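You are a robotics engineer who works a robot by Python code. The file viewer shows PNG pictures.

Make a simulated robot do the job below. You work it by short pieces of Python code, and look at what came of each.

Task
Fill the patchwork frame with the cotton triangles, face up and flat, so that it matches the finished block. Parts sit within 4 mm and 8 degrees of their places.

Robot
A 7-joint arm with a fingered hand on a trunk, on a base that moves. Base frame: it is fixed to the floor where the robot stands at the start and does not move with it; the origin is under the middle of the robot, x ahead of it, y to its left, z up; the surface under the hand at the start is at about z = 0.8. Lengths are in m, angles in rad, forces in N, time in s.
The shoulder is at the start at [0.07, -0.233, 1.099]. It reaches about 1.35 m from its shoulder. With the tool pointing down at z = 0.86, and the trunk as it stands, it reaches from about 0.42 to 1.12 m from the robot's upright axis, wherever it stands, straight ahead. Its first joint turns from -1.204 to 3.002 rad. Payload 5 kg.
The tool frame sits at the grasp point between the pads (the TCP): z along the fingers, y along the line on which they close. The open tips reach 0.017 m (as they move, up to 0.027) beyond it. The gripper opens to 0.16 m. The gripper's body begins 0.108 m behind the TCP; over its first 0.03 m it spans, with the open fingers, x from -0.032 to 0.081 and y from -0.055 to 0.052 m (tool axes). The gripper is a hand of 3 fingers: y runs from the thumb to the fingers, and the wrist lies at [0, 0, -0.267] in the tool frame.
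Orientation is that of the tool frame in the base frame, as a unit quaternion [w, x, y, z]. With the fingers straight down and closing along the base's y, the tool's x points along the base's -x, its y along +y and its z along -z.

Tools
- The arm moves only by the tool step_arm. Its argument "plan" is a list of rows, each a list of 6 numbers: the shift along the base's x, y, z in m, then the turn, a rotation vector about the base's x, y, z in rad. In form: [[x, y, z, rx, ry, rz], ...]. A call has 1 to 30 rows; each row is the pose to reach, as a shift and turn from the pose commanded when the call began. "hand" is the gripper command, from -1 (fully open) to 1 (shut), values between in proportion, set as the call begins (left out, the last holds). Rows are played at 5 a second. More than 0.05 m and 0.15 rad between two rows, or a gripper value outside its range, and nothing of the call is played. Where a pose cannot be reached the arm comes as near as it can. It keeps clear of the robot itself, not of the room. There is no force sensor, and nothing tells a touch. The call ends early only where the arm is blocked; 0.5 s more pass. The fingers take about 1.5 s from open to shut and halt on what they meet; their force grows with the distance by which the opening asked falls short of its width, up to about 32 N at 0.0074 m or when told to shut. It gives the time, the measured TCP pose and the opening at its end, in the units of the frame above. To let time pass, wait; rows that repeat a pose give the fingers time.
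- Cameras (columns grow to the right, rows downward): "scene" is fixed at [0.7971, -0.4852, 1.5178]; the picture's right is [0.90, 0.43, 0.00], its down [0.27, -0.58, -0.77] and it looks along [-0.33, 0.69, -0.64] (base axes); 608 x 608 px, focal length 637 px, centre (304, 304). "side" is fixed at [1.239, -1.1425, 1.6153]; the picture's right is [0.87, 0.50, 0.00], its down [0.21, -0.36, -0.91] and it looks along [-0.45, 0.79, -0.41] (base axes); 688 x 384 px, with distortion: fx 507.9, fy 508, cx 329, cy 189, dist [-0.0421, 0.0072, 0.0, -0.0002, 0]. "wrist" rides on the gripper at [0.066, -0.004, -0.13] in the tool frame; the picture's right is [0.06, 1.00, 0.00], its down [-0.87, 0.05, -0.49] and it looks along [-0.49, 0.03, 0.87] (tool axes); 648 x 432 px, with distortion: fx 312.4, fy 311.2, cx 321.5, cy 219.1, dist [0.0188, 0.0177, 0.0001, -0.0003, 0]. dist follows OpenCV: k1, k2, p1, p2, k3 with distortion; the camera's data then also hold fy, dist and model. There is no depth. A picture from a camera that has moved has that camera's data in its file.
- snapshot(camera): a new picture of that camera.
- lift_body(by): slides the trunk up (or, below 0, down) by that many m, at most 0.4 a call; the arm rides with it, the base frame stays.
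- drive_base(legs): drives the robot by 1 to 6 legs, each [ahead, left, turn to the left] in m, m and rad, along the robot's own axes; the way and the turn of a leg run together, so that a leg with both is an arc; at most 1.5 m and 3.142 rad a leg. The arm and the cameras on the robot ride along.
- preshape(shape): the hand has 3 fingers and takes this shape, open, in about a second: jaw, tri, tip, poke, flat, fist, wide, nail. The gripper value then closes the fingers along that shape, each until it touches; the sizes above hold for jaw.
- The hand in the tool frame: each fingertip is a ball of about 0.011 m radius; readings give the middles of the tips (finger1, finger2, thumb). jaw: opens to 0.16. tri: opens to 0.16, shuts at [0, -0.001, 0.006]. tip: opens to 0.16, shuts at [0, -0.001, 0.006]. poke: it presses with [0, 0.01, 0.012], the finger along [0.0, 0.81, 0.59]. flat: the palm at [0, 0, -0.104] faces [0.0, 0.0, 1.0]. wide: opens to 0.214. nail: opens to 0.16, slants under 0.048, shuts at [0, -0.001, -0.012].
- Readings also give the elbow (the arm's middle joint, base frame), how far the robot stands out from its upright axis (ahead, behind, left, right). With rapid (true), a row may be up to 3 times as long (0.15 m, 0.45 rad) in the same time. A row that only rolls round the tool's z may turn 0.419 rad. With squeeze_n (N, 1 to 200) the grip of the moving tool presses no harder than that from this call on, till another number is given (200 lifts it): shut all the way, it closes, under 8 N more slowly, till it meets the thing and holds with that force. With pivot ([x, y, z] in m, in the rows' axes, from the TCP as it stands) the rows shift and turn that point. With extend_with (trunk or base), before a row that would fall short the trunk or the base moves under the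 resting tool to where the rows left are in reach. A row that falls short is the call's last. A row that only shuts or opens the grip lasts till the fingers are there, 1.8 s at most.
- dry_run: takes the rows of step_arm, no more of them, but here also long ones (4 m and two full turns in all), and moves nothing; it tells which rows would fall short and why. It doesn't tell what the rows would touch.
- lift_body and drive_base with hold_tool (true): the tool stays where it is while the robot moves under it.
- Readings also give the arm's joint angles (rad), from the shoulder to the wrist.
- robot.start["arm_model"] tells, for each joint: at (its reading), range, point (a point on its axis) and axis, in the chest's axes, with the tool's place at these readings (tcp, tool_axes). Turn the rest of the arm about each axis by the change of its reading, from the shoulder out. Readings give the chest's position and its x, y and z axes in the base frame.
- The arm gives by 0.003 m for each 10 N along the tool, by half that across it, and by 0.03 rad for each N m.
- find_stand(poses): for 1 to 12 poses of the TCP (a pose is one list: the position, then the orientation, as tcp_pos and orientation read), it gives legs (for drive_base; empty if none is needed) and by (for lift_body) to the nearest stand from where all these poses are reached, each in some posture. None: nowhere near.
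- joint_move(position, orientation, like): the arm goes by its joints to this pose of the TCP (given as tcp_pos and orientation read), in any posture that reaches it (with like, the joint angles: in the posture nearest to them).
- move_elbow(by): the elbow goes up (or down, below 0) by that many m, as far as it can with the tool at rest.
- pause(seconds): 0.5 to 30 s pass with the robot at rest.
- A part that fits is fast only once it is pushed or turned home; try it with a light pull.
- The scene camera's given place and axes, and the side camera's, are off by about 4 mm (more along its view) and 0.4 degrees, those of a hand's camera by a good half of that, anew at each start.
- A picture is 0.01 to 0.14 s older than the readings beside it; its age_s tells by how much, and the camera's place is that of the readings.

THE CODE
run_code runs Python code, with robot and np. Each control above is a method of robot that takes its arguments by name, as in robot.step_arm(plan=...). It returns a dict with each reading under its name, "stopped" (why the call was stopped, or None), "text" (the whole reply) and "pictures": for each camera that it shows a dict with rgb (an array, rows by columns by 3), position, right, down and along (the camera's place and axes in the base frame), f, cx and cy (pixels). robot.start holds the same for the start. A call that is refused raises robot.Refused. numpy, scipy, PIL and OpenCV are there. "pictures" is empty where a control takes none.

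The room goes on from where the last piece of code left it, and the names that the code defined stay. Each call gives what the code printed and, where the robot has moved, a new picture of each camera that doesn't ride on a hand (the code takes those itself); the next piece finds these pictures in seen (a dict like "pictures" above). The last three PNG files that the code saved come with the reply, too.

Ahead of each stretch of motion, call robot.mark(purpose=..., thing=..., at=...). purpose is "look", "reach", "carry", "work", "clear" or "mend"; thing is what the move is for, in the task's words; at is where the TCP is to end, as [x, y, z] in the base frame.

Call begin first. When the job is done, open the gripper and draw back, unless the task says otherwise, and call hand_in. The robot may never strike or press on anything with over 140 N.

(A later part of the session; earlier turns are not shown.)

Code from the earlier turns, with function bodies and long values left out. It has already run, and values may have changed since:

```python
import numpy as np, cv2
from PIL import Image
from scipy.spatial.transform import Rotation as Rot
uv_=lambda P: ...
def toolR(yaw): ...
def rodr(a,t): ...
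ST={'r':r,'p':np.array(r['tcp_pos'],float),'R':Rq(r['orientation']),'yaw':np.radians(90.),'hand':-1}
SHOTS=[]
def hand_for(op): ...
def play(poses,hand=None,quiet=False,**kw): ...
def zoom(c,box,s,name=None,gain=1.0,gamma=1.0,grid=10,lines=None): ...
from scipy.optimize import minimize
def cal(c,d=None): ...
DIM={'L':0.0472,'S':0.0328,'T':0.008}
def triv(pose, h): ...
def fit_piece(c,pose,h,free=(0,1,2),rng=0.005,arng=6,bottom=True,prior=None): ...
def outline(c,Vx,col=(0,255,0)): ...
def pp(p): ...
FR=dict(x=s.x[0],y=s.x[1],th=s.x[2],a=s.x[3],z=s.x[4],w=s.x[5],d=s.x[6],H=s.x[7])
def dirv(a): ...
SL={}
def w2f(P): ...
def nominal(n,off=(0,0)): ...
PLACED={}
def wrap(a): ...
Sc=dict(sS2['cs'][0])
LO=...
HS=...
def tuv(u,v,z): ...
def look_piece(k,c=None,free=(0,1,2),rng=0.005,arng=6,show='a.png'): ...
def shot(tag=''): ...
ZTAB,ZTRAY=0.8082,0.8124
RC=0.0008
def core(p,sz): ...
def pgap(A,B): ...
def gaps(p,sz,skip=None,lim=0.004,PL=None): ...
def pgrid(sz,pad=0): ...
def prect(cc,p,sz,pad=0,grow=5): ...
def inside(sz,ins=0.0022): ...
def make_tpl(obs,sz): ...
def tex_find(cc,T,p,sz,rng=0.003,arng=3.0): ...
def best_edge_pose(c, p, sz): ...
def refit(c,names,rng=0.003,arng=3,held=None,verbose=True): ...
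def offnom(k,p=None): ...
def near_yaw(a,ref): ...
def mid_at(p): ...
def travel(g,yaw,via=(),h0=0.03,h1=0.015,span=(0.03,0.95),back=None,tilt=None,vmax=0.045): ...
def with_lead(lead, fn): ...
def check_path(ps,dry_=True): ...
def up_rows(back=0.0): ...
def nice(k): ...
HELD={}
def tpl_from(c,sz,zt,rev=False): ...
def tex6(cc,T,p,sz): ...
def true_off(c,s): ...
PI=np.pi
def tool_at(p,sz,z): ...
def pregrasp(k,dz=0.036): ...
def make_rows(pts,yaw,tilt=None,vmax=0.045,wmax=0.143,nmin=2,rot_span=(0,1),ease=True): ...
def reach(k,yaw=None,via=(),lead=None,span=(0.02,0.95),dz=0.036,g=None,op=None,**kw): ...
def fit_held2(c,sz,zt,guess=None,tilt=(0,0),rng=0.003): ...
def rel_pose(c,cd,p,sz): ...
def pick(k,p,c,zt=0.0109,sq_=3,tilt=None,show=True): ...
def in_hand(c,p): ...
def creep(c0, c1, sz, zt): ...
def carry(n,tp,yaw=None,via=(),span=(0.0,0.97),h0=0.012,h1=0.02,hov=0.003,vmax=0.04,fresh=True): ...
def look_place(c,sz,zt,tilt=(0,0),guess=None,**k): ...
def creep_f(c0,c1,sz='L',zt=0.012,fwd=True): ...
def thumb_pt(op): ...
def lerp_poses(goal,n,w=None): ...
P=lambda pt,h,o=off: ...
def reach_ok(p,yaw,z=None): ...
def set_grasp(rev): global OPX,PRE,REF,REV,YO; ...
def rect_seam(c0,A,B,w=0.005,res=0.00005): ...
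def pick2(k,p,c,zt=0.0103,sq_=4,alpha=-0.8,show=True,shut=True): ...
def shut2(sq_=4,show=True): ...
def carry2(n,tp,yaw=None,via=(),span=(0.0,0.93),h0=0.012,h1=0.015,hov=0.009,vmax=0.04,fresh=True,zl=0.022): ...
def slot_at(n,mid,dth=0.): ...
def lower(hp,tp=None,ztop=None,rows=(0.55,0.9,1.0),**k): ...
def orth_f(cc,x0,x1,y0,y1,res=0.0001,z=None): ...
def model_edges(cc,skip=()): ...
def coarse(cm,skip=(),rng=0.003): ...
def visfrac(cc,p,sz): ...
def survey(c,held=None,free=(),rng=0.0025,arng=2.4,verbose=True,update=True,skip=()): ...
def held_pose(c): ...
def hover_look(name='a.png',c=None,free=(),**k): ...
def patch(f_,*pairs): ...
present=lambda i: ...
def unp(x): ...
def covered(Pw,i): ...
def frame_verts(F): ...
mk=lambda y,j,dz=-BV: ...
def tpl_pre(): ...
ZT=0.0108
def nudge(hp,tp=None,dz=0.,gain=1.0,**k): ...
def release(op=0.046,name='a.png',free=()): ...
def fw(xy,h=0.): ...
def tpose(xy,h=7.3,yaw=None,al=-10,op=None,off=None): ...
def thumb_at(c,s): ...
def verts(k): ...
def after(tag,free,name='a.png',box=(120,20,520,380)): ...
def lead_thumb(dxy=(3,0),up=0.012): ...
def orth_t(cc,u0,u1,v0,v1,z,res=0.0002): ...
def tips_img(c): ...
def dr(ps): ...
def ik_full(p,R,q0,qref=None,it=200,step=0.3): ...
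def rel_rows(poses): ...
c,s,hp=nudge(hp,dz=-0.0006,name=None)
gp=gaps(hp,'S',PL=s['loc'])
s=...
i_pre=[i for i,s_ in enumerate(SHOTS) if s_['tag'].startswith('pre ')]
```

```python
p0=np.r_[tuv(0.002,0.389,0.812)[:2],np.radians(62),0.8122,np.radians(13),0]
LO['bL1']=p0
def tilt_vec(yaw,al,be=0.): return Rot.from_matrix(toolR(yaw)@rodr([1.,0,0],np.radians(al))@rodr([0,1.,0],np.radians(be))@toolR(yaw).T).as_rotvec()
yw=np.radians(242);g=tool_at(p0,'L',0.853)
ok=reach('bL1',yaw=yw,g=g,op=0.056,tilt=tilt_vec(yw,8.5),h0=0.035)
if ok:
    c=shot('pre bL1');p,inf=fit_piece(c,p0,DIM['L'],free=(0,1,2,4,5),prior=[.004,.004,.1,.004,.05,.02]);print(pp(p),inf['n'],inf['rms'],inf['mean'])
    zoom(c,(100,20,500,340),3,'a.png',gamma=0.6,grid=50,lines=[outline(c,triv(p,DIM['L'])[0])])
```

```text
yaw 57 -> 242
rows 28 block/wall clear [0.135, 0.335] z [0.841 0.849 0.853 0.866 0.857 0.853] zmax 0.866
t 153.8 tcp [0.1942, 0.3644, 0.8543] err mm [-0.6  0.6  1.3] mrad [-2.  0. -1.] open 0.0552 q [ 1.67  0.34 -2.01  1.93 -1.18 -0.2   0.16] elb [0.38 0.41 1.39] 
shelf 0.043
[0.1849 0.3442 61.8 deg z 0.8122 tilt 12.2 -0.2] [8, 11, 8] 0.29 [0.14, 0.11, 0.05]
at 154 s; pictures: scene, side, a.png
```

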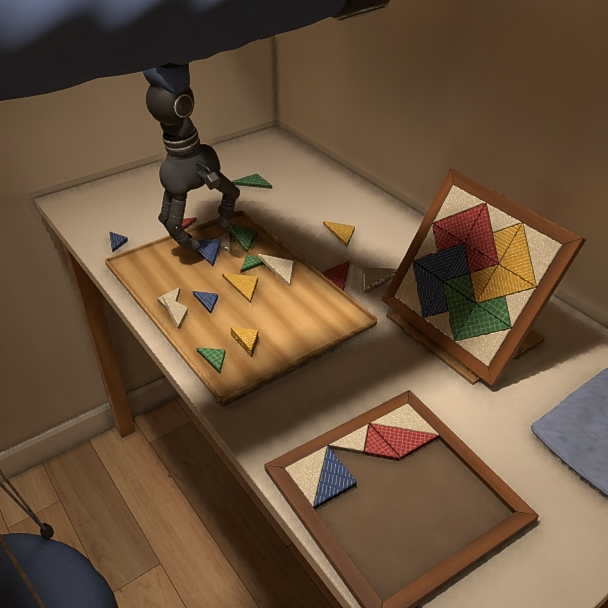

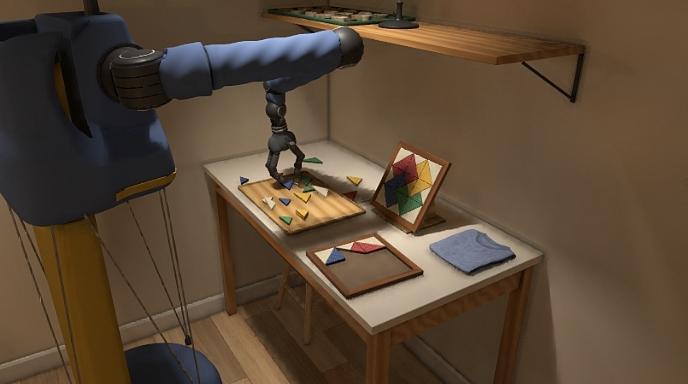

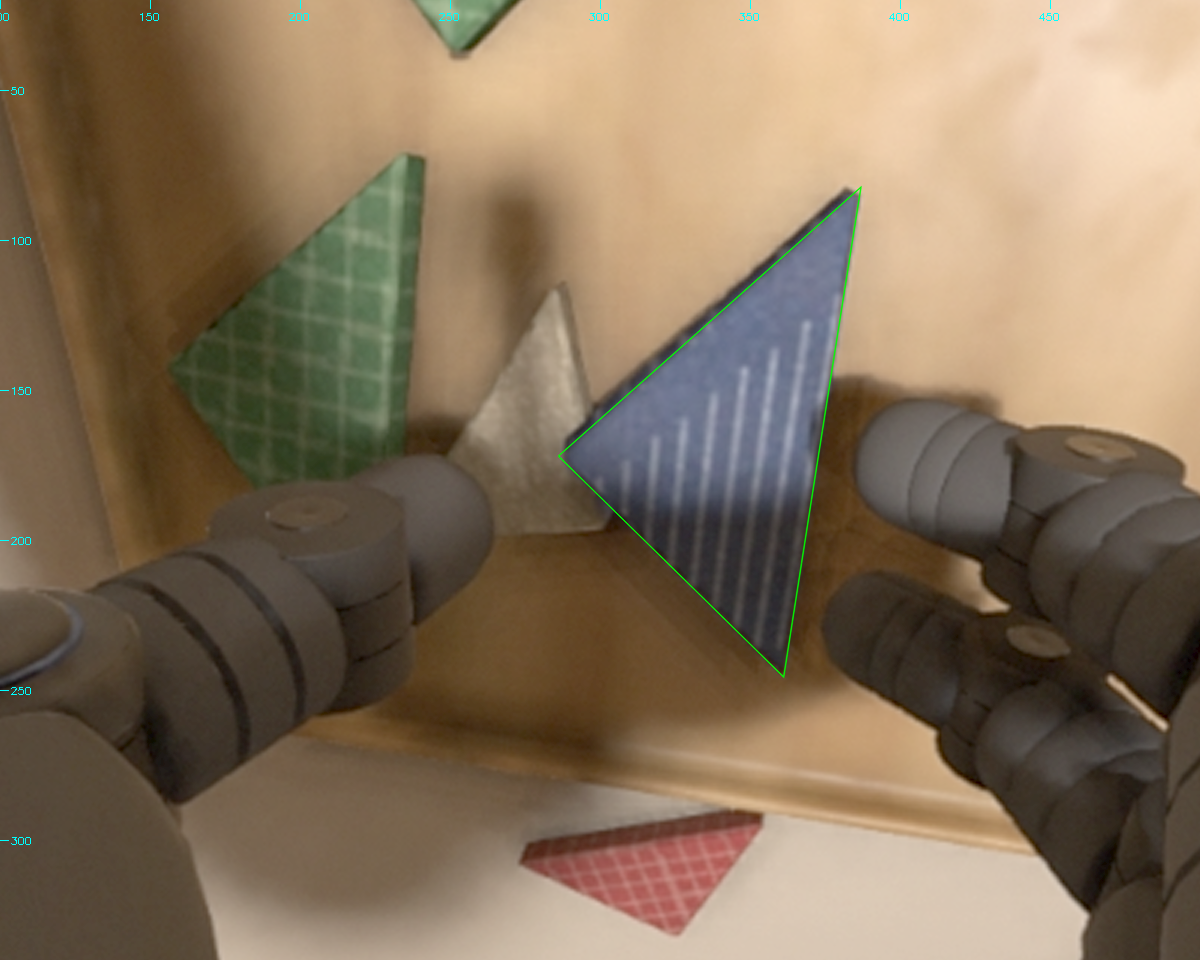

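```python
pb=p.copy();cpre=c;d=dirv(pb[2]);yw=pb[2]+PI;R=toolR(yw)@rodr([1.,0,0],np.radians(8.5))
g=np.r_[pb[:2],0]+d*0.0243-R@[0.0008,-0.0005,0.0056];g[2]=0.8030-(R@[0,0.030,0.022])[2]
g-=0.5*(c['tcp']-c['cmd'])*[1,1,0]
print(np.round(g,4),np.round(g-ST['p'],4))
r=play(lerp_poses((g,R,yw),4,[0.35,0.7,0.92,1]),hand=hand_for(0.052),quiet=True)
r=play([(g,R,yw)],hand=1,squeeze_n=2.5,quiet=True);c=shot('pinch bL1');print(r['opening'],r['fingertips'],np.round((c['tcp']-g)*1e3,1))
zoom(c,(150,40,470,300),3,'a.png',gamma=0.6,grid=50)
```

```text
[0.1964 0.364  0.8292] [ 0.0016  0.0002 -0.0238]
0.0416 [[0.0142, 0.0289, 0.006], [-0.0143, 0.0288, 0.0062], [-0.0003, -0.0339, 0.0045]] [-0.9 -0.3  1.5]
at 156 s; pictures: scene, side, a.png
```

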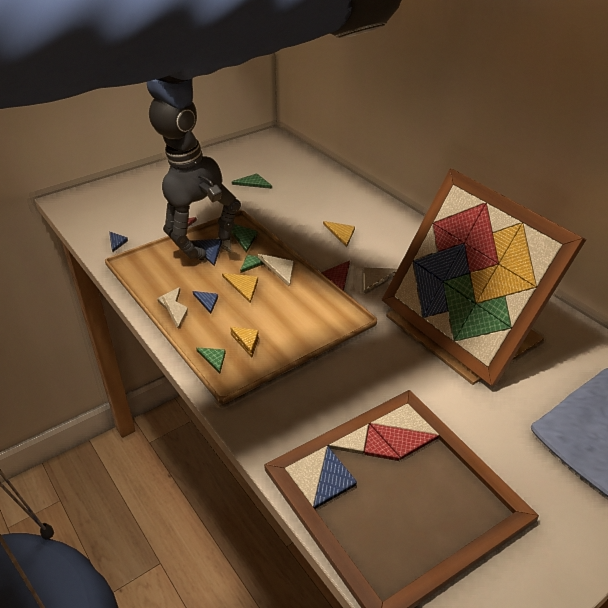

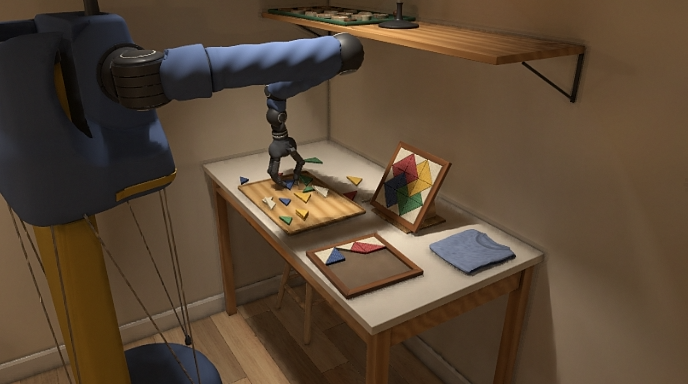

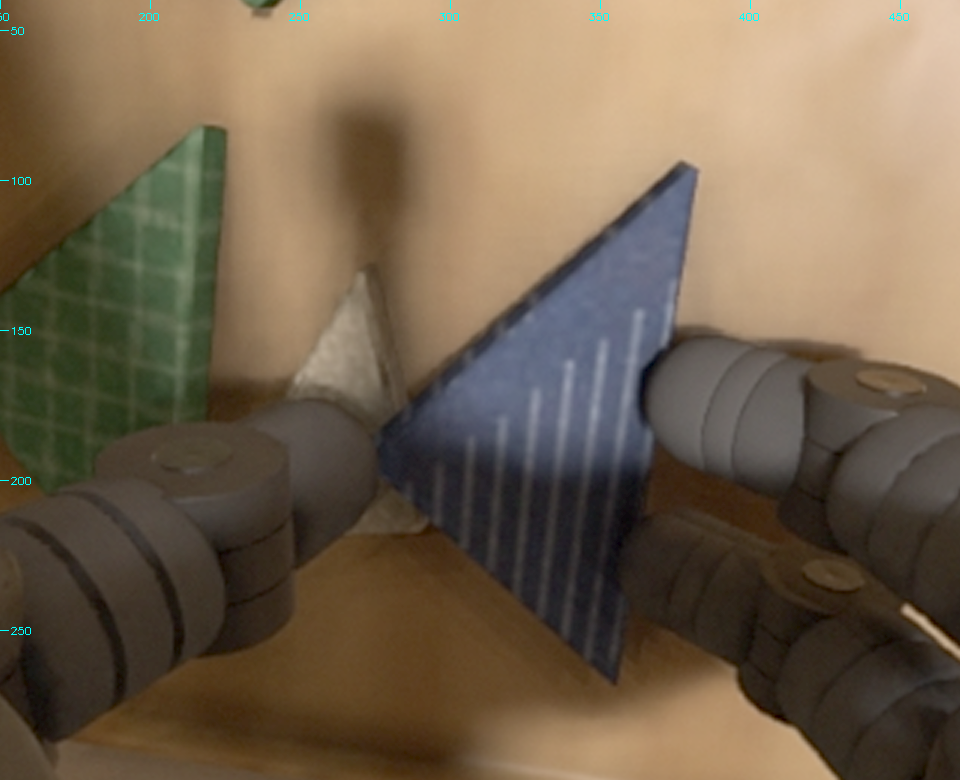

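```python
robot.mark(purpose='work',thing='large blue triangle: slide it off the piece it leans on',at=[float(x) for x in g-d*0.032])
r=play([(g-d*x_+[0,0,-0.0004],R,yw) for x_ in (0.003,0.011,0.021,0.029,0.032)],quiet=True);c=shot('slid bL1');print(r['opening'],r['fingertips'])
zoom(c,(100,20,500,340),2.5,'a.png',gamma=0.6,grid=50)
```

```text
0.0413 [[0.0142, 0.0289, 0.006], [-0.0155, 0.0284, 0.0057], [0.0006, -0.0331, 0.0055]]
at 158 s; pictures: scene, side, a.png
```

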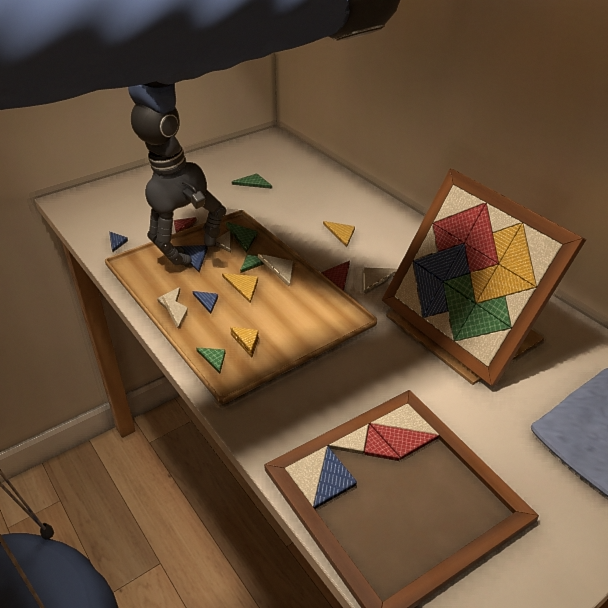

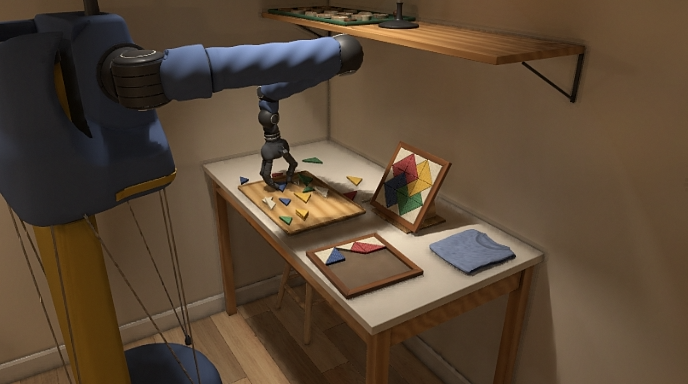

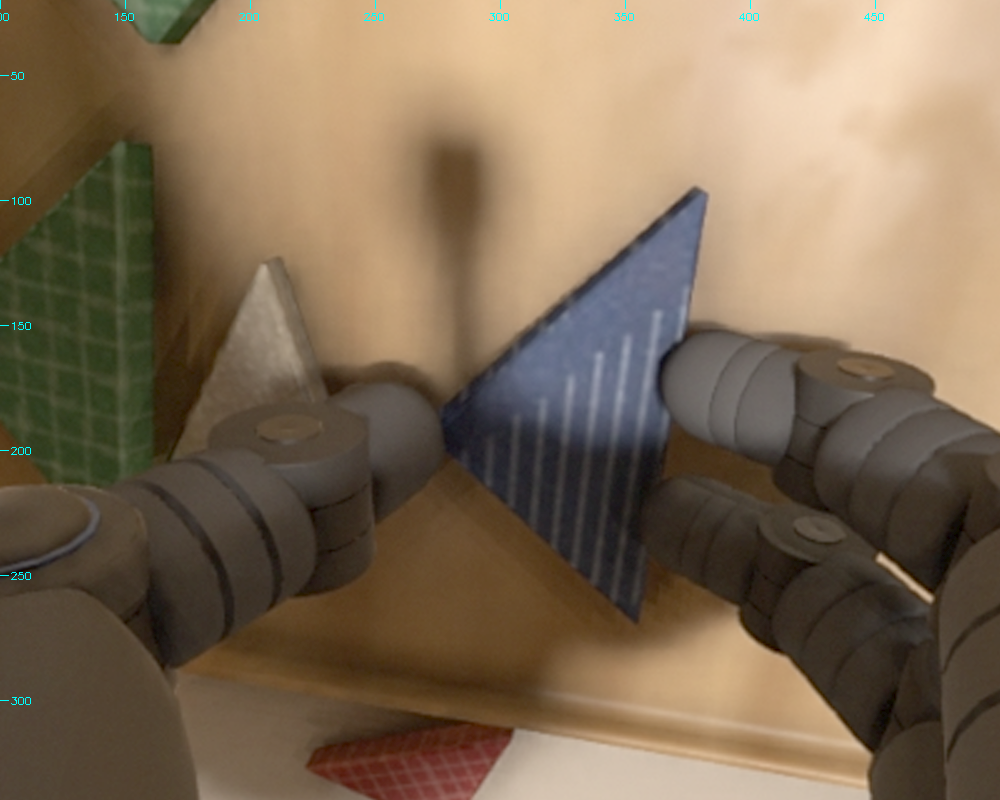

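```python
p0=np.r_[pb[:2]-d[:2]*0.0305,pb[2],ZTRAY,0,0];LO['bL1']=p0
robot.mark(purpose='reach',thing='large blue triangle',at=[float(x) for x in tool_at(p0,'L',ZTRAY+0.0113)])
g2=tool_at(p0,'L',ZTRAY+0.0148);R2=toolR(yw)@rodr([1.,0,0],np.radians(-0.8))
r=play(lerp_poses((g2,R2,yw),3,[0.15,0.65,1]),hand=hand_for(0.0525),quiet=True)
p,c=look_piece('bL1',rng=0.004,arng=4)
patch(pick2,("def pick2(k,p,c,","def pick2(k,p,c,near=True,"),("    go([g],yw,tilt=tv,vmax=0.012,kw=dict(quiet=True));c1=shot('near '+k);pos,x=rel_pose(c,c1,p,sz);bias.append(pos-fz(c1))","    if near: go([g],yw,tilt=tv,vmax=0.012,kw=dict(quiet=True));c1=shot('near '+k);pos,x=rel_pose(c,c1,p,sz);bias.append(pos-fz(c1))\n    else: c1=c;pos=c['tcp'];x=np.zeros(4)"))
```

```text
bL1 [0.1705 0.3173 61.8 deg z 0.8124 tilt 0.0 0.0] -> [0.1720 0.3169 61.4 deg z 0.8124 tilt 0.0 0.0] [8, 11, 8] 0.3 [0.31, 0.29, 0.2]
at 159 s; pictures: scene, side, a.png
```

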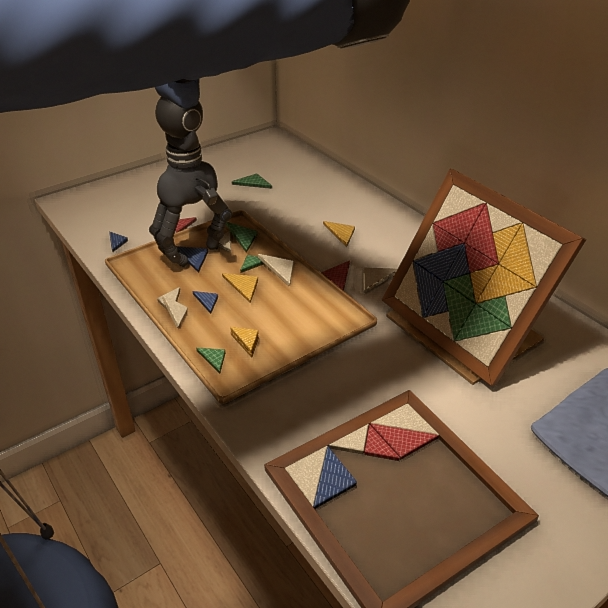

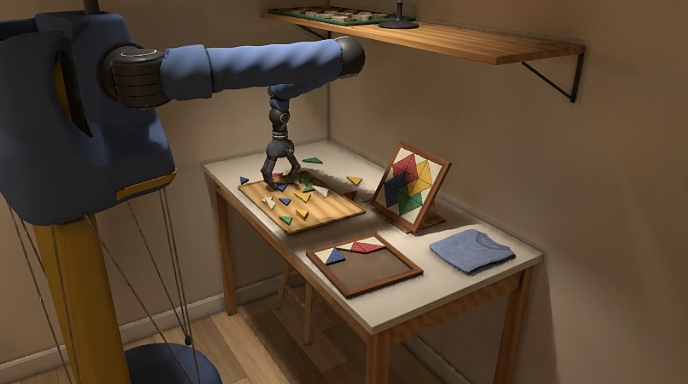

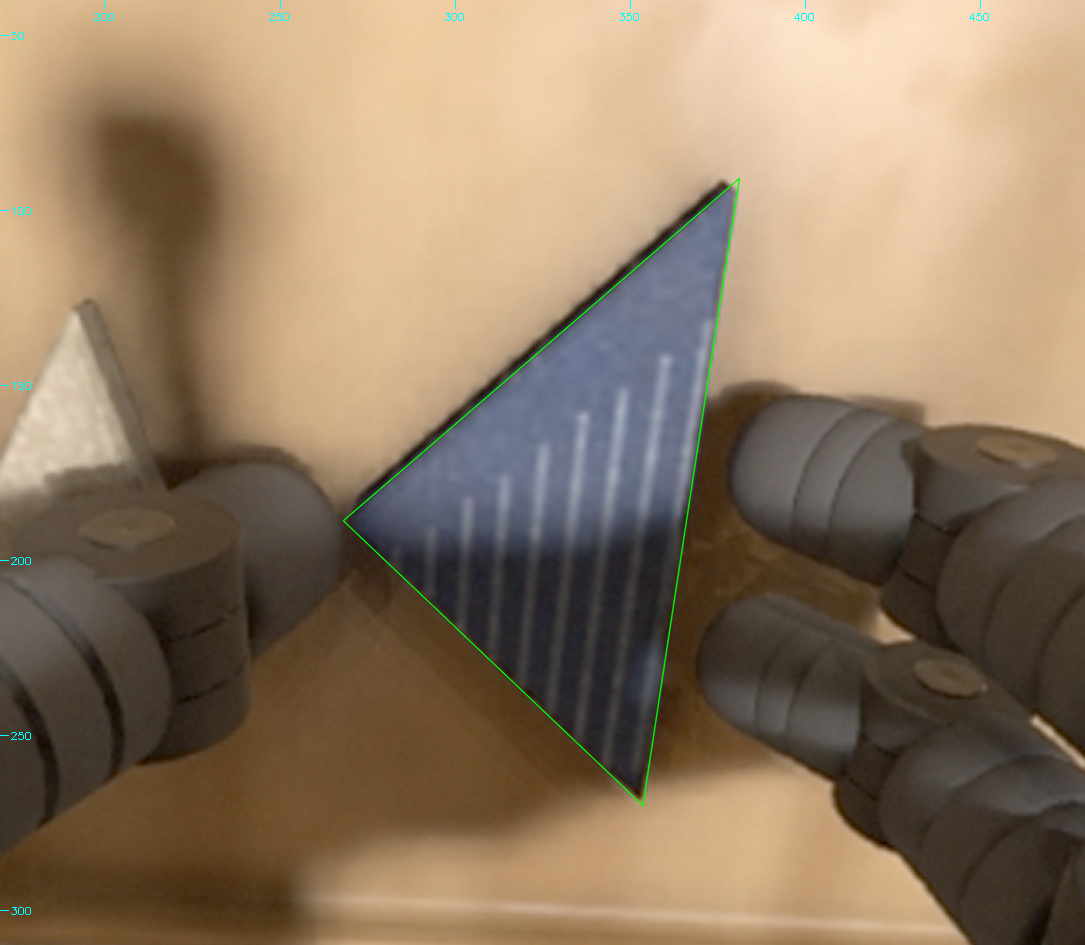

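```python
r=pick2('bL1',p,c,near=False)
if r: print(tips_img(HELD['shut']), np.round(in_hand(HELD['shut'],fit_held2(HELD['shut'],'L',0.0115)[0])*1e3,1))
```

```text
near: to go [ 2.4  1.3 -3.2] z bias -0.1 off [-0.8 -1.7 -1.3]
down: in tool [ 0.8 24.5 11.7] give 0.86 op 0.0478 [[15.1, 35.3, 7.4], [-15.3, 34.1, 5.8], [0.2, -36.1, 5.4]] cmd z over top 11.6
shut 0.0434 (want 0.0431) [[15.0, 30.9, 5.6], [-15.6, 31.9, 6.2], [0.0, -32.0, 5.4]] in tool [ 1.3 23.  11.4] t 161.4
(array([ 30.4335,  31.6862, -34.4566]), np.float64(42.51642818762477)) [ 1.3 22.9 11.5  6.2]
at 161 s; pictures: scene, side, a.png
```

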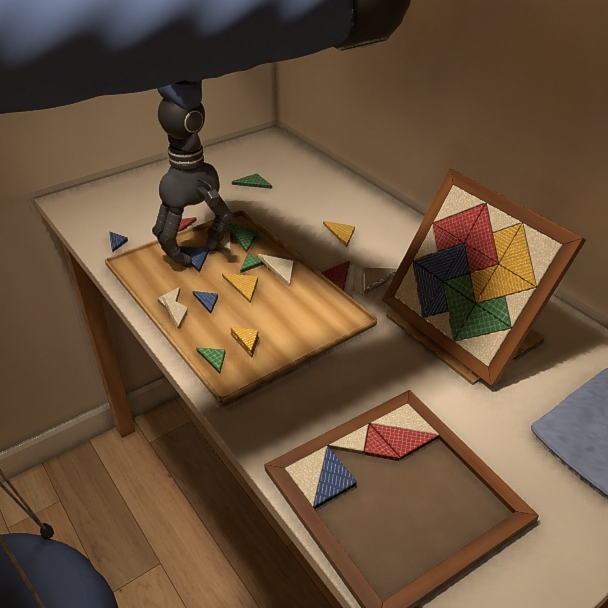

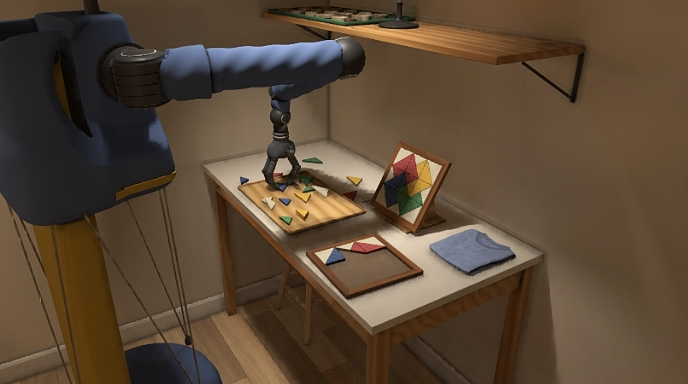

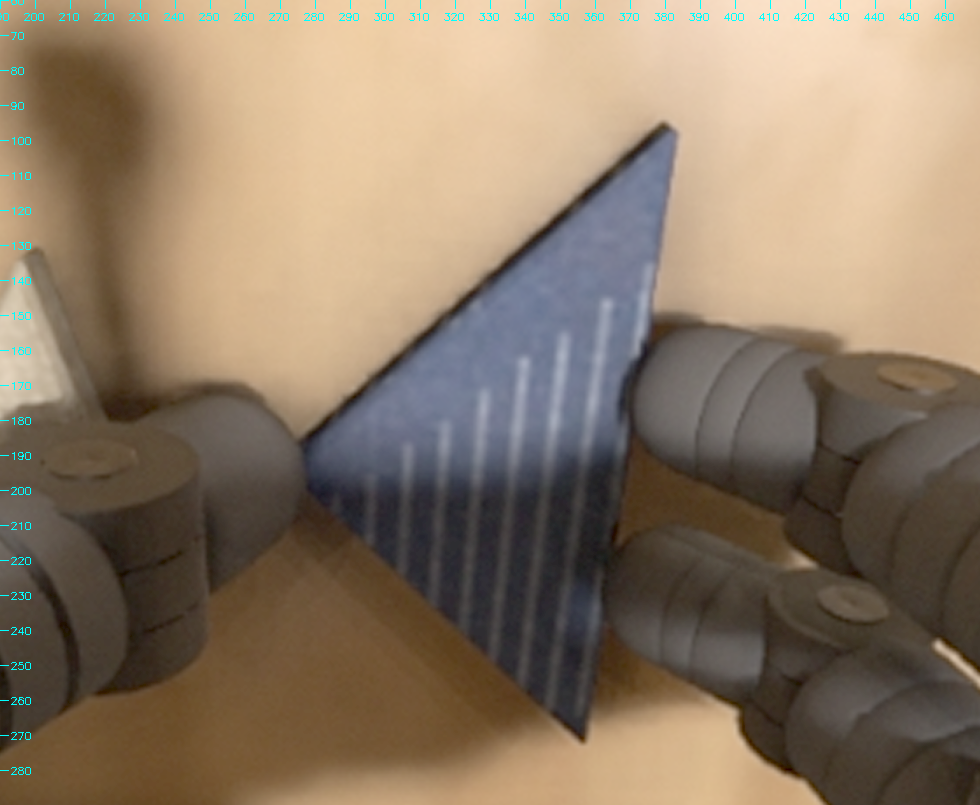

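```python
def all_gaps(p,sz,PL,skip=None):
    A=core(p,sz);q=w2f(A);o=[FR['a']-v-RC for v in (q[:,0].max(),-q[:,0].min(),q[:,1].max(),-q[:,1].min())]
    return np.array(o+[pgap(A,core(pk,SL[k]['sz'])) for k,pk in PL.items() if k!=skip])*1e3
def best_slot(n,out,g=1.2,PL=None,dth=0.,tipg=1.0):
    # pose with seams of g mm that lies farthest along 'out' (frame axes); tips keep tipg more
    PL=PL or PLACED;sz=SL[n]['sz'];m0=w2f(nominal(n)[:2])*1e3;out=np.array(out,float)
    near={k:v for k,v in PL.items() if k!=n and np.linalg.norm(v[:2]-nominal(n)[:2])<0.11}
    def gp(x):
        p=slot_at(n,m0+x,dth);return all_gaps(p,sz,near)
    s_=minimize(lambda x:-out@x+0.02*x@x,-out*3,method='SLSQP',constraints=[dict(type='ineq',fun=lambda x:gp(x)-g)],options=dict(eps=1e-3,ftol=1e-5))
    tp=slot_at(n,m0+s_.x,dth);print(n,'target off nominal',np.round(s_.x,2),gaps(tp,sz,PL=near or None));return tp
tp=best_slot('bL',(-1,-0.3),1.25,dth=0.2)
HELD['zt']=ZT
if carry2('bL',tp,hov=0.008,h0=0.03,h1=0.02):
    c,s,hp=hover_look()
```

```text
bL target off nominal [ 0.27 -0.75] {'rimLf': 2.73, 'rTL': 3.57, 'cBL': 2.96, 'bBL': 1.25, 'cLf': 1.87, 'rLf': 1.25}
lift opening 0.043 creep (array([ 0.02, -0.06,  0.38]), 0.14)
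yaw 242 -> 103
rows 21 block/wall clear [0.161, 0.345] z [0.852 0.856 0.86  0.864 0.85  0.845] zmax 0.864
t 168.0 tcp [0.6454, 0.013, 0.8467] err mm [-0.6 -0.3  1.9] mrad [-5. -4. -2.] open 0.043 q [ 1.62  1.47 -1.97  2.14 -1.26 -0.19  1.67] elb [0.85 0.03 1.34] 
view [ 0.   0.  -1.4] [0.  0.6 1.3] rms 0.50 seen 3 | cLf moved(0.2,-0.1,0.6°) v0.27 n0.85
held ncc 0.85 in tool [ 1.2 22.8] edge-tex [-0.  -0.3] gaps {'rimLf': 2.62, 'cBL': 1.71, 'bBL': 0.13, 'cLf': 2.49, 'rLf': 1.57} | off target (frame x,y) [-0.32 -1.2 ] 0.36° top over rim 21.2 cmd z 0.8448
at 168 s; pictures: scene, side, a.png
```

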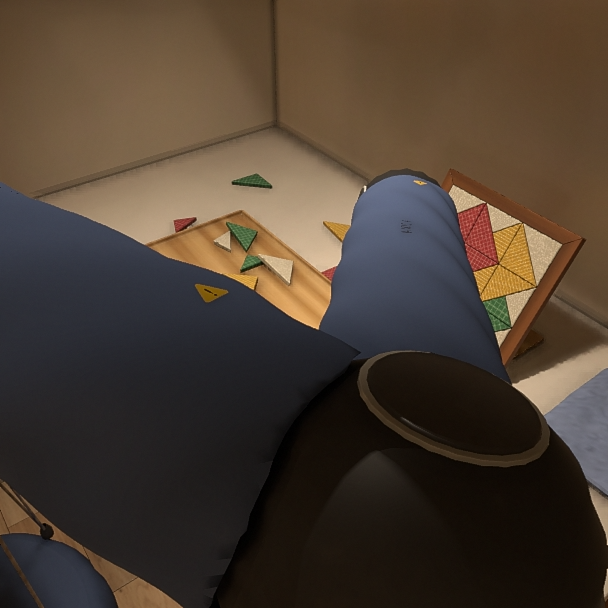

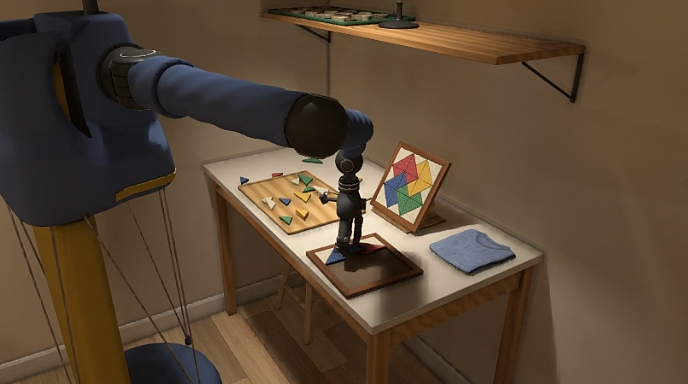

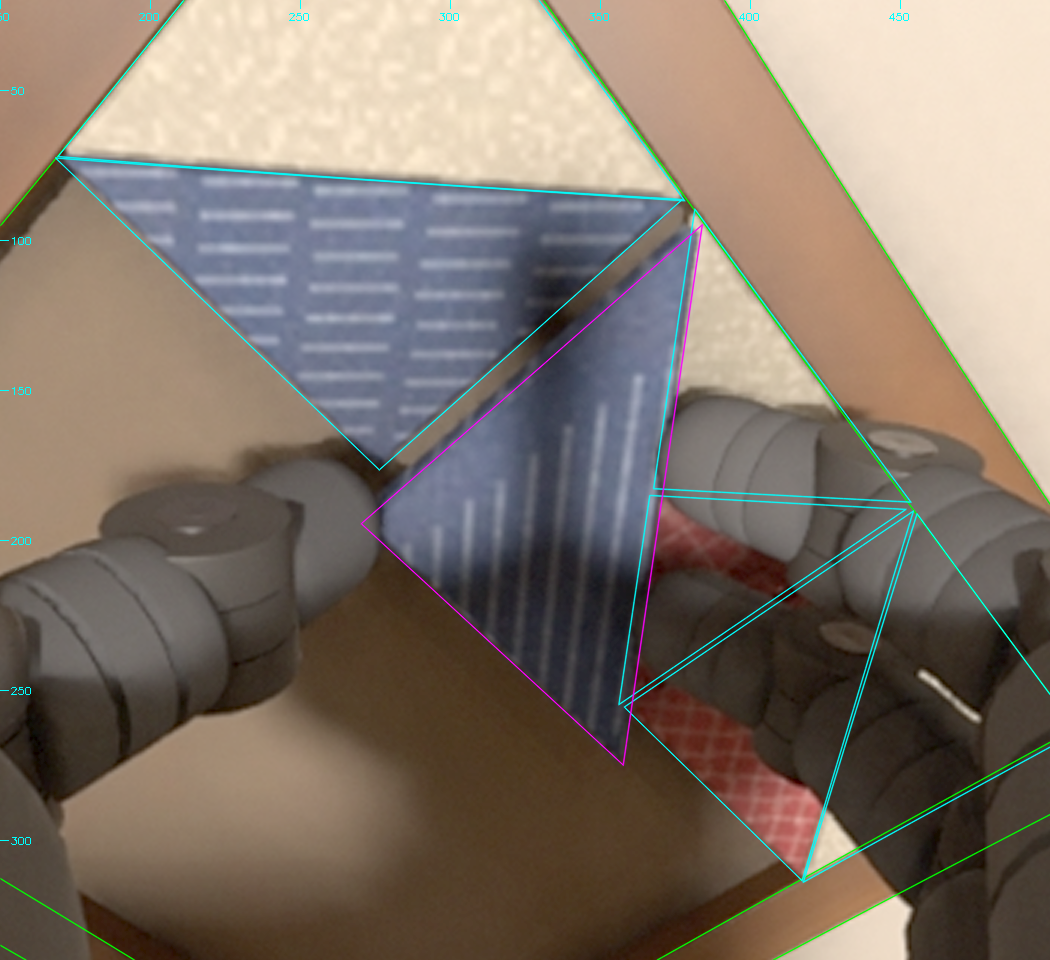

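```python
BIAS={True:np.array([0.0,0.00025]),False:np.zeros(2)}
patch(hover_look,("tp=HELD['tp'];d=hp-tp","hp[:2]+=(toolR(ST['yaw'])@np.r_[BIAS[REV],0])[:2];tp=HELD['tp'];d=hp-tp"))
hp[:2]+=(toolR(ST['yaw'])@np.r_[BIAS[REV],0])[:2]
c,s,hp=lower(hp,ztop=0.012)
```

```text
opening 0.043 t 169.1
view [-0.4  0.  -0.2] [-0.8  0.5 -1.3] rms 0.47 seen 3 | 
held ncc 0.85 in tool [ 1.2 22.8] edge-tex [ 0.  -0.2] gaps {'rimLf': 3.45, 'rTL': 3.88, 'cBL': 3.43, 'bBL': 1.26, 'cLf': 2.16, 'rLf': 1.88} | off target (frame x,y) [0.82 0.08] -0.18° top over rim 11.8 cmd z 0.8356
at 169 s; pictures: scene, side, a.png
```

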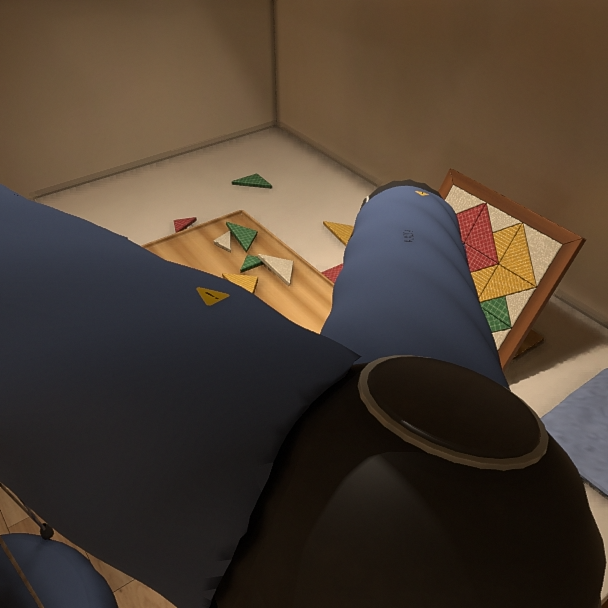

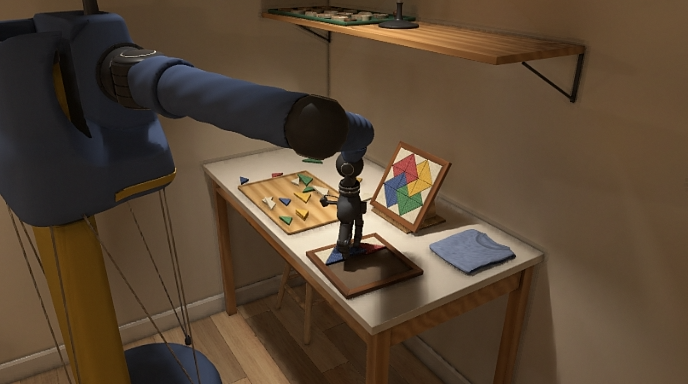

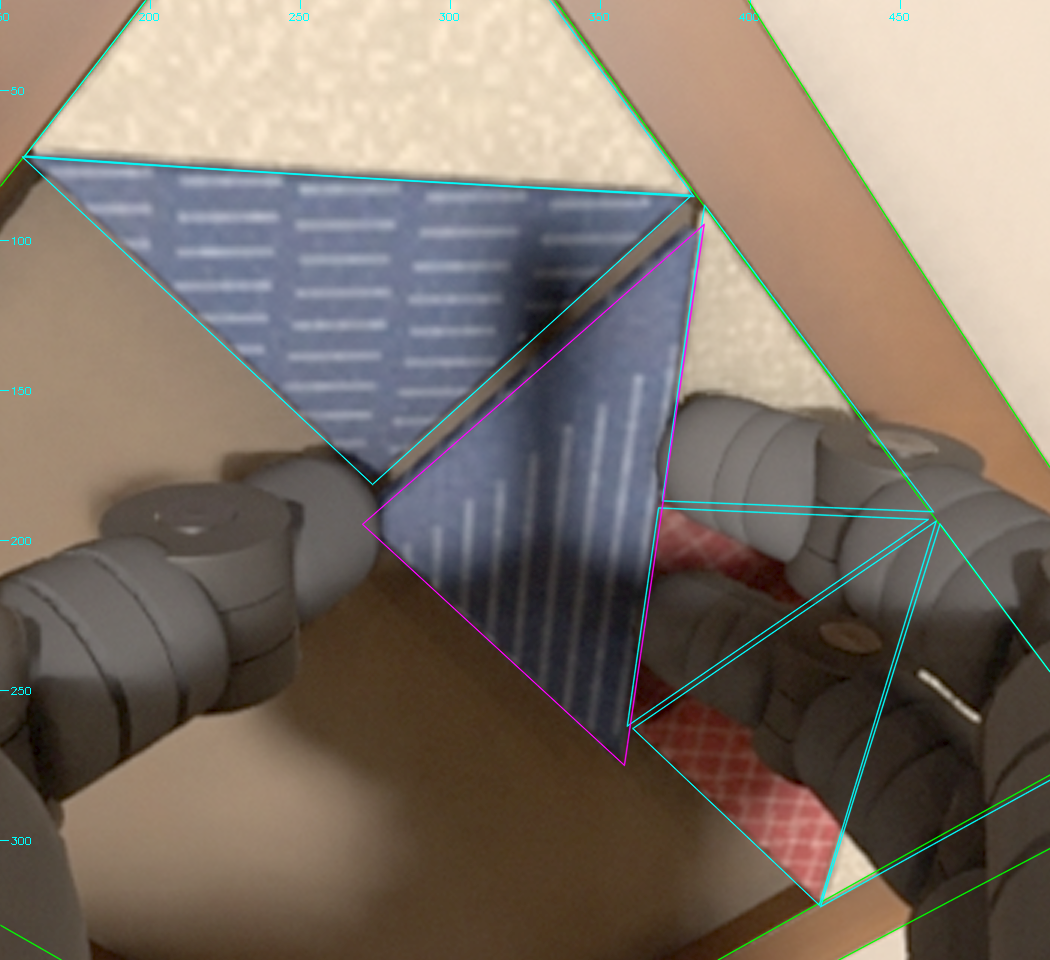

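```python
c,s=release(op=0.054);print(verts('bL'),thumb_at(c,s),np.round(true_off(c,s)*1e3,1))
```

```text
view [-0.3 -0.1 -0.3] [-0.6  1.  -1.1] rms 0.47 seen 4 | *bL moved(-0.2,-0.1,0.2°) v1.00 n0.79
   bL off nominal [ 0.9 -0.8] 0.2° {'rimLf': 3.31, 'rTL': 3.74, 'cBL': 3.16, 'bBL': 1.25, 'cLf': 2.18, 'rLf': 1.65}
opening 0.053 t 170.2 landed - aimed (tool x,y) [0.22 0.09] 0.22° ncc 0.79 | 6dof ncc 0.79 corner heights [1.2 0.8 0.8]
[[-34.5, -35.2], [-34.8, 33.2], [-102.9, -35.5]] [-25.1 -44.6  16.4] [ 0.  -0.7  0.4]
at 170 s; pictures: scene, side, a.png
```

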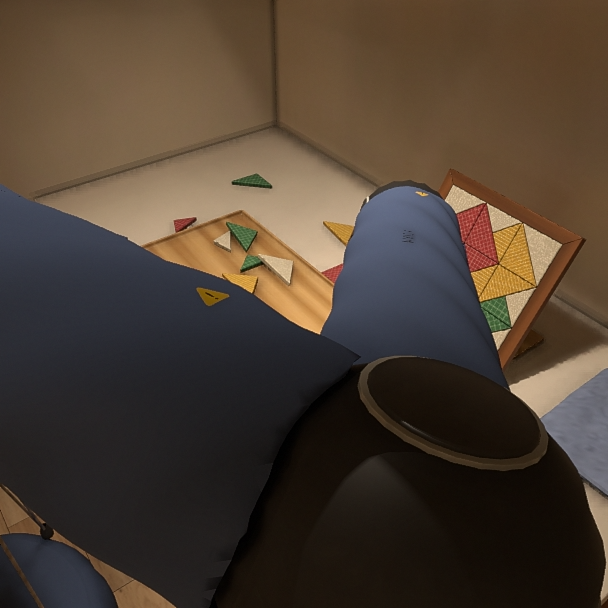

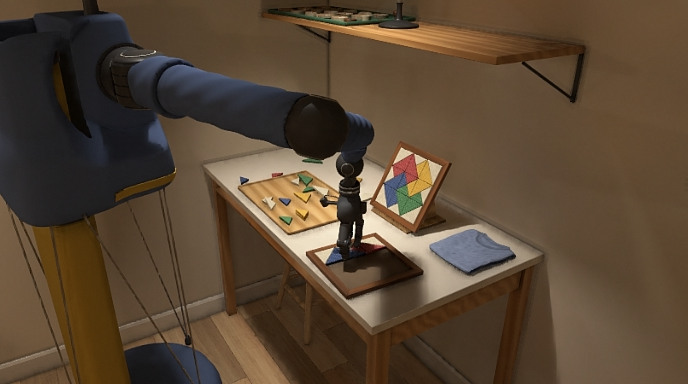

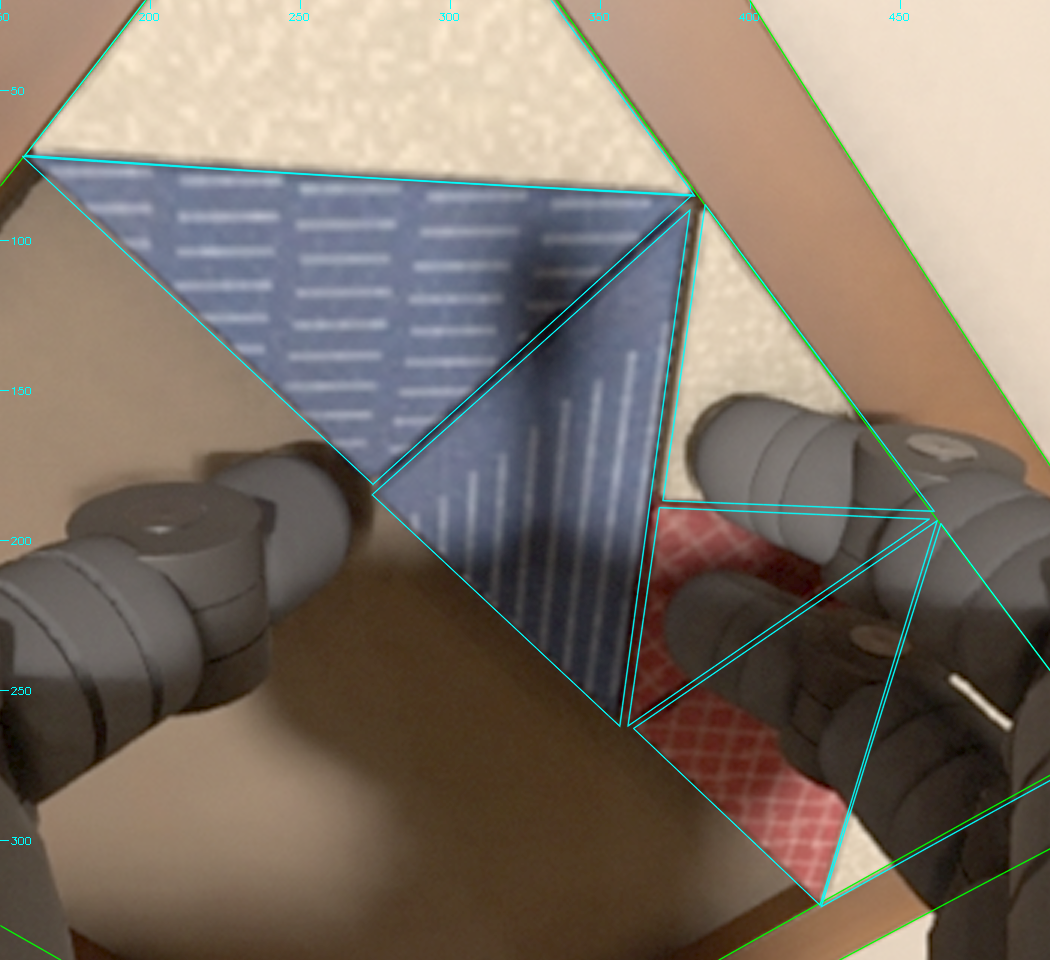

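```python
OFF=np.array([0.0,-0.0004,0.0003])
robot.mark(purpose='work',thing='large blue triangle: push it home',at=[float(x) for x in tpose((-28.3,-13))[0]])
ps=[tpose((-21,-32),15.5,al=-5),tpose((-20,-18),10.5),tpose((-23,-12.7)),tpose((-26,-12.8)),tpose((-28.3,-13))]
r=play(ps,quiet=True)
c,s=after('push bL',('bL',))
```

```text
view [-0.4 -0.7 -0.4] [-0.6  0.7  0.2] rms 0.45 seen 5 | *bL moved(-3.0,-0.5,-0.1°) v0.99 n0.71
   bL off nominal [-2.1 -1.2] 0.2° {'rimLf': 0.3, 'rTL': 3.95, 'cBL': 1.77, 'bBL': 0.7, 'cLf': 0.28, 'rLf': 0.0}
thumb [-27.4 -13.4   7. ] off [ 0.6 -1.  -0.2] [[14.5, 37.2, 7.4], [-14.6, 36.8, 6.3], [-0.3, -39.1, 5.1]] t 171.5
   bL [[-37.5, -35.7], [-37.7, 32.7], [-106.0, -35.9]]
at 172 s; pictures: scene, side, a.png
```

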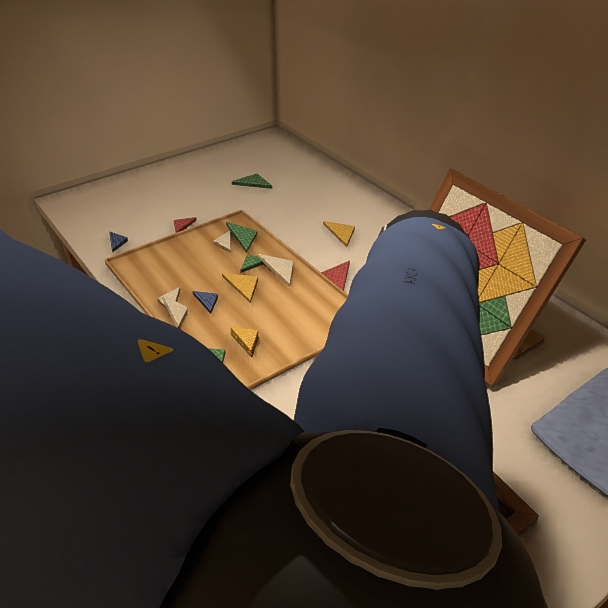

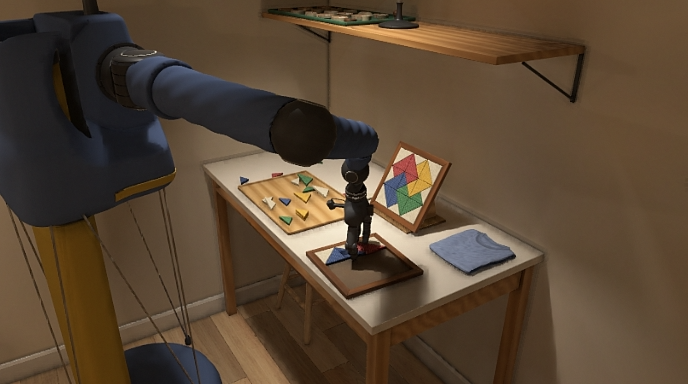

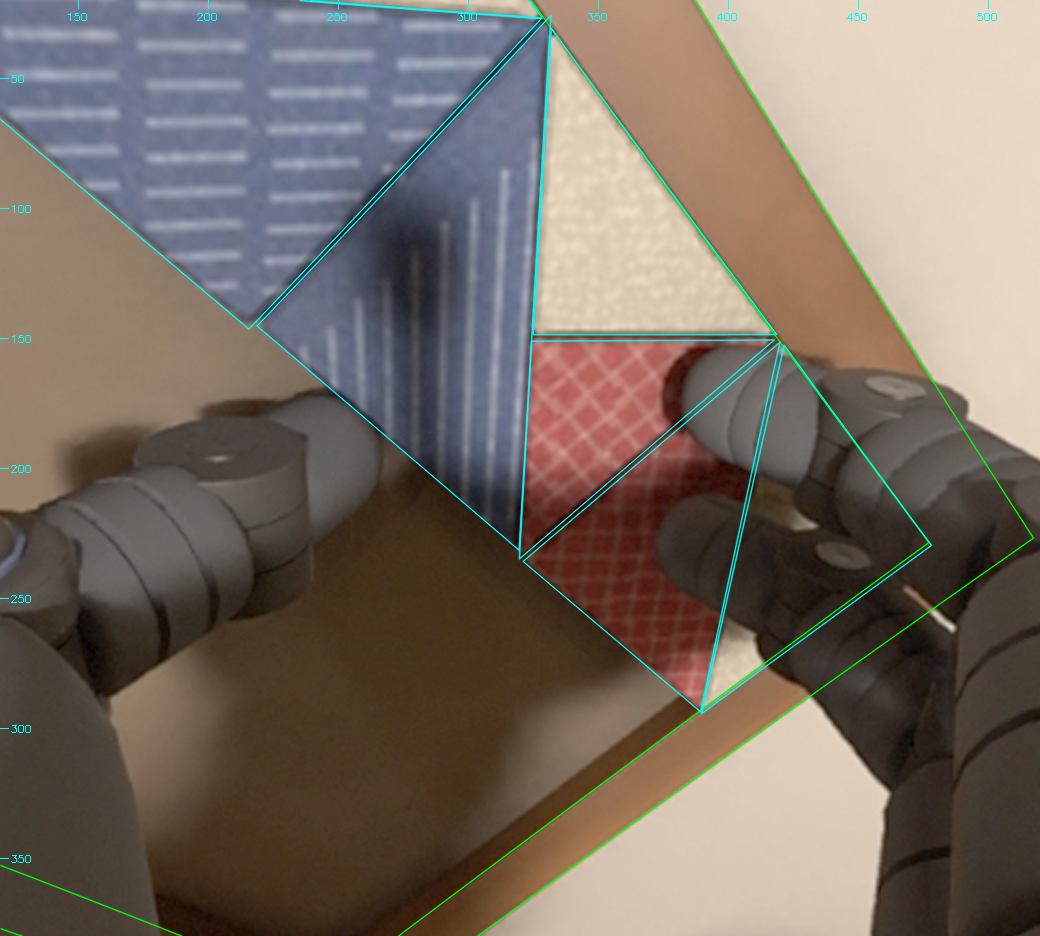

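```python
Sc['rgb']=seen['scene']['rgb'];Sc.pop('G',None);ScA=dict(Sc)
ims=[zoom(SHOTS[i],(0,100,648,330),1.4,None,gamma=0.55,grid=50) for i in (0,1,2)]
Image.fromarray(np.vstack(ims)).save('a.png')
Image.fromarray(orth_t(Sc,-0.2,0.30,0.22,0.68,0.8115,0.00045)).save('b.png')
for k,p_ in LO.items(): print(k,np.round(uv_(p_[[0,1,3]])[:2]*1e3),'uv yaw %.0f'%((np.degrees(p_[2])+28)%360),end=' | ')
print();print(np.round(HS[:,[0,1,2,3]]*1e3).astype(int).tolist())
```

```text
rS2 [-104.  418.] uv yaw 203 | bS2 [-145.  270.] uv yaw 71 | gL2 [-165.  618.] uv yaw 132 | gL1 [ -1. 474.] uv yaw 81 | cL2 [137. 467.] uv yaw 93 | yL1 [134. 390.] uv yaw 89 | bS1 [135. 317.] uv yaw 92 | cS1 [134. 258.] uv yaw 83 | cS2 [ 98. 287.] uv yaw 233 | cS4 [  0. 457.] uv yaw 236 | gS2 [100. 457.] uv yaw 176 | gS1 [264. 255.] uv yaw 93 | yS1 [264. 316.] uv yaw 87 | yS2 [264. 317.] uv yaw 87 | cL4 [272. 618.] uv yaw 184 | yL2 [108. 648.] uv yaw 85 | rL3 [224. 573.] uv yaw 222 | 
[[15, 33, 6, 11], [-15, 33, 6, 11], [0, -34, 5, 12], [15, 48, -20, 14], [-15, 48, -20, 14], [0, -42, -22, 17], [15, 64, -50, 16], [-15, 64, -50, 16], [0, -62, -56, 19], [0, -45, -95, 17], [0, 40, -95, 25], [0, 0, -135, 56], [66, -4, -138, 25], [60, 0, -170, 20], [0, 0, -200, 40], [0, 0, -267, 50], [45, -19, 16, 6], [-45, -19, 16, 6]]
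at 172 s; pictures: a.png, b.png
```

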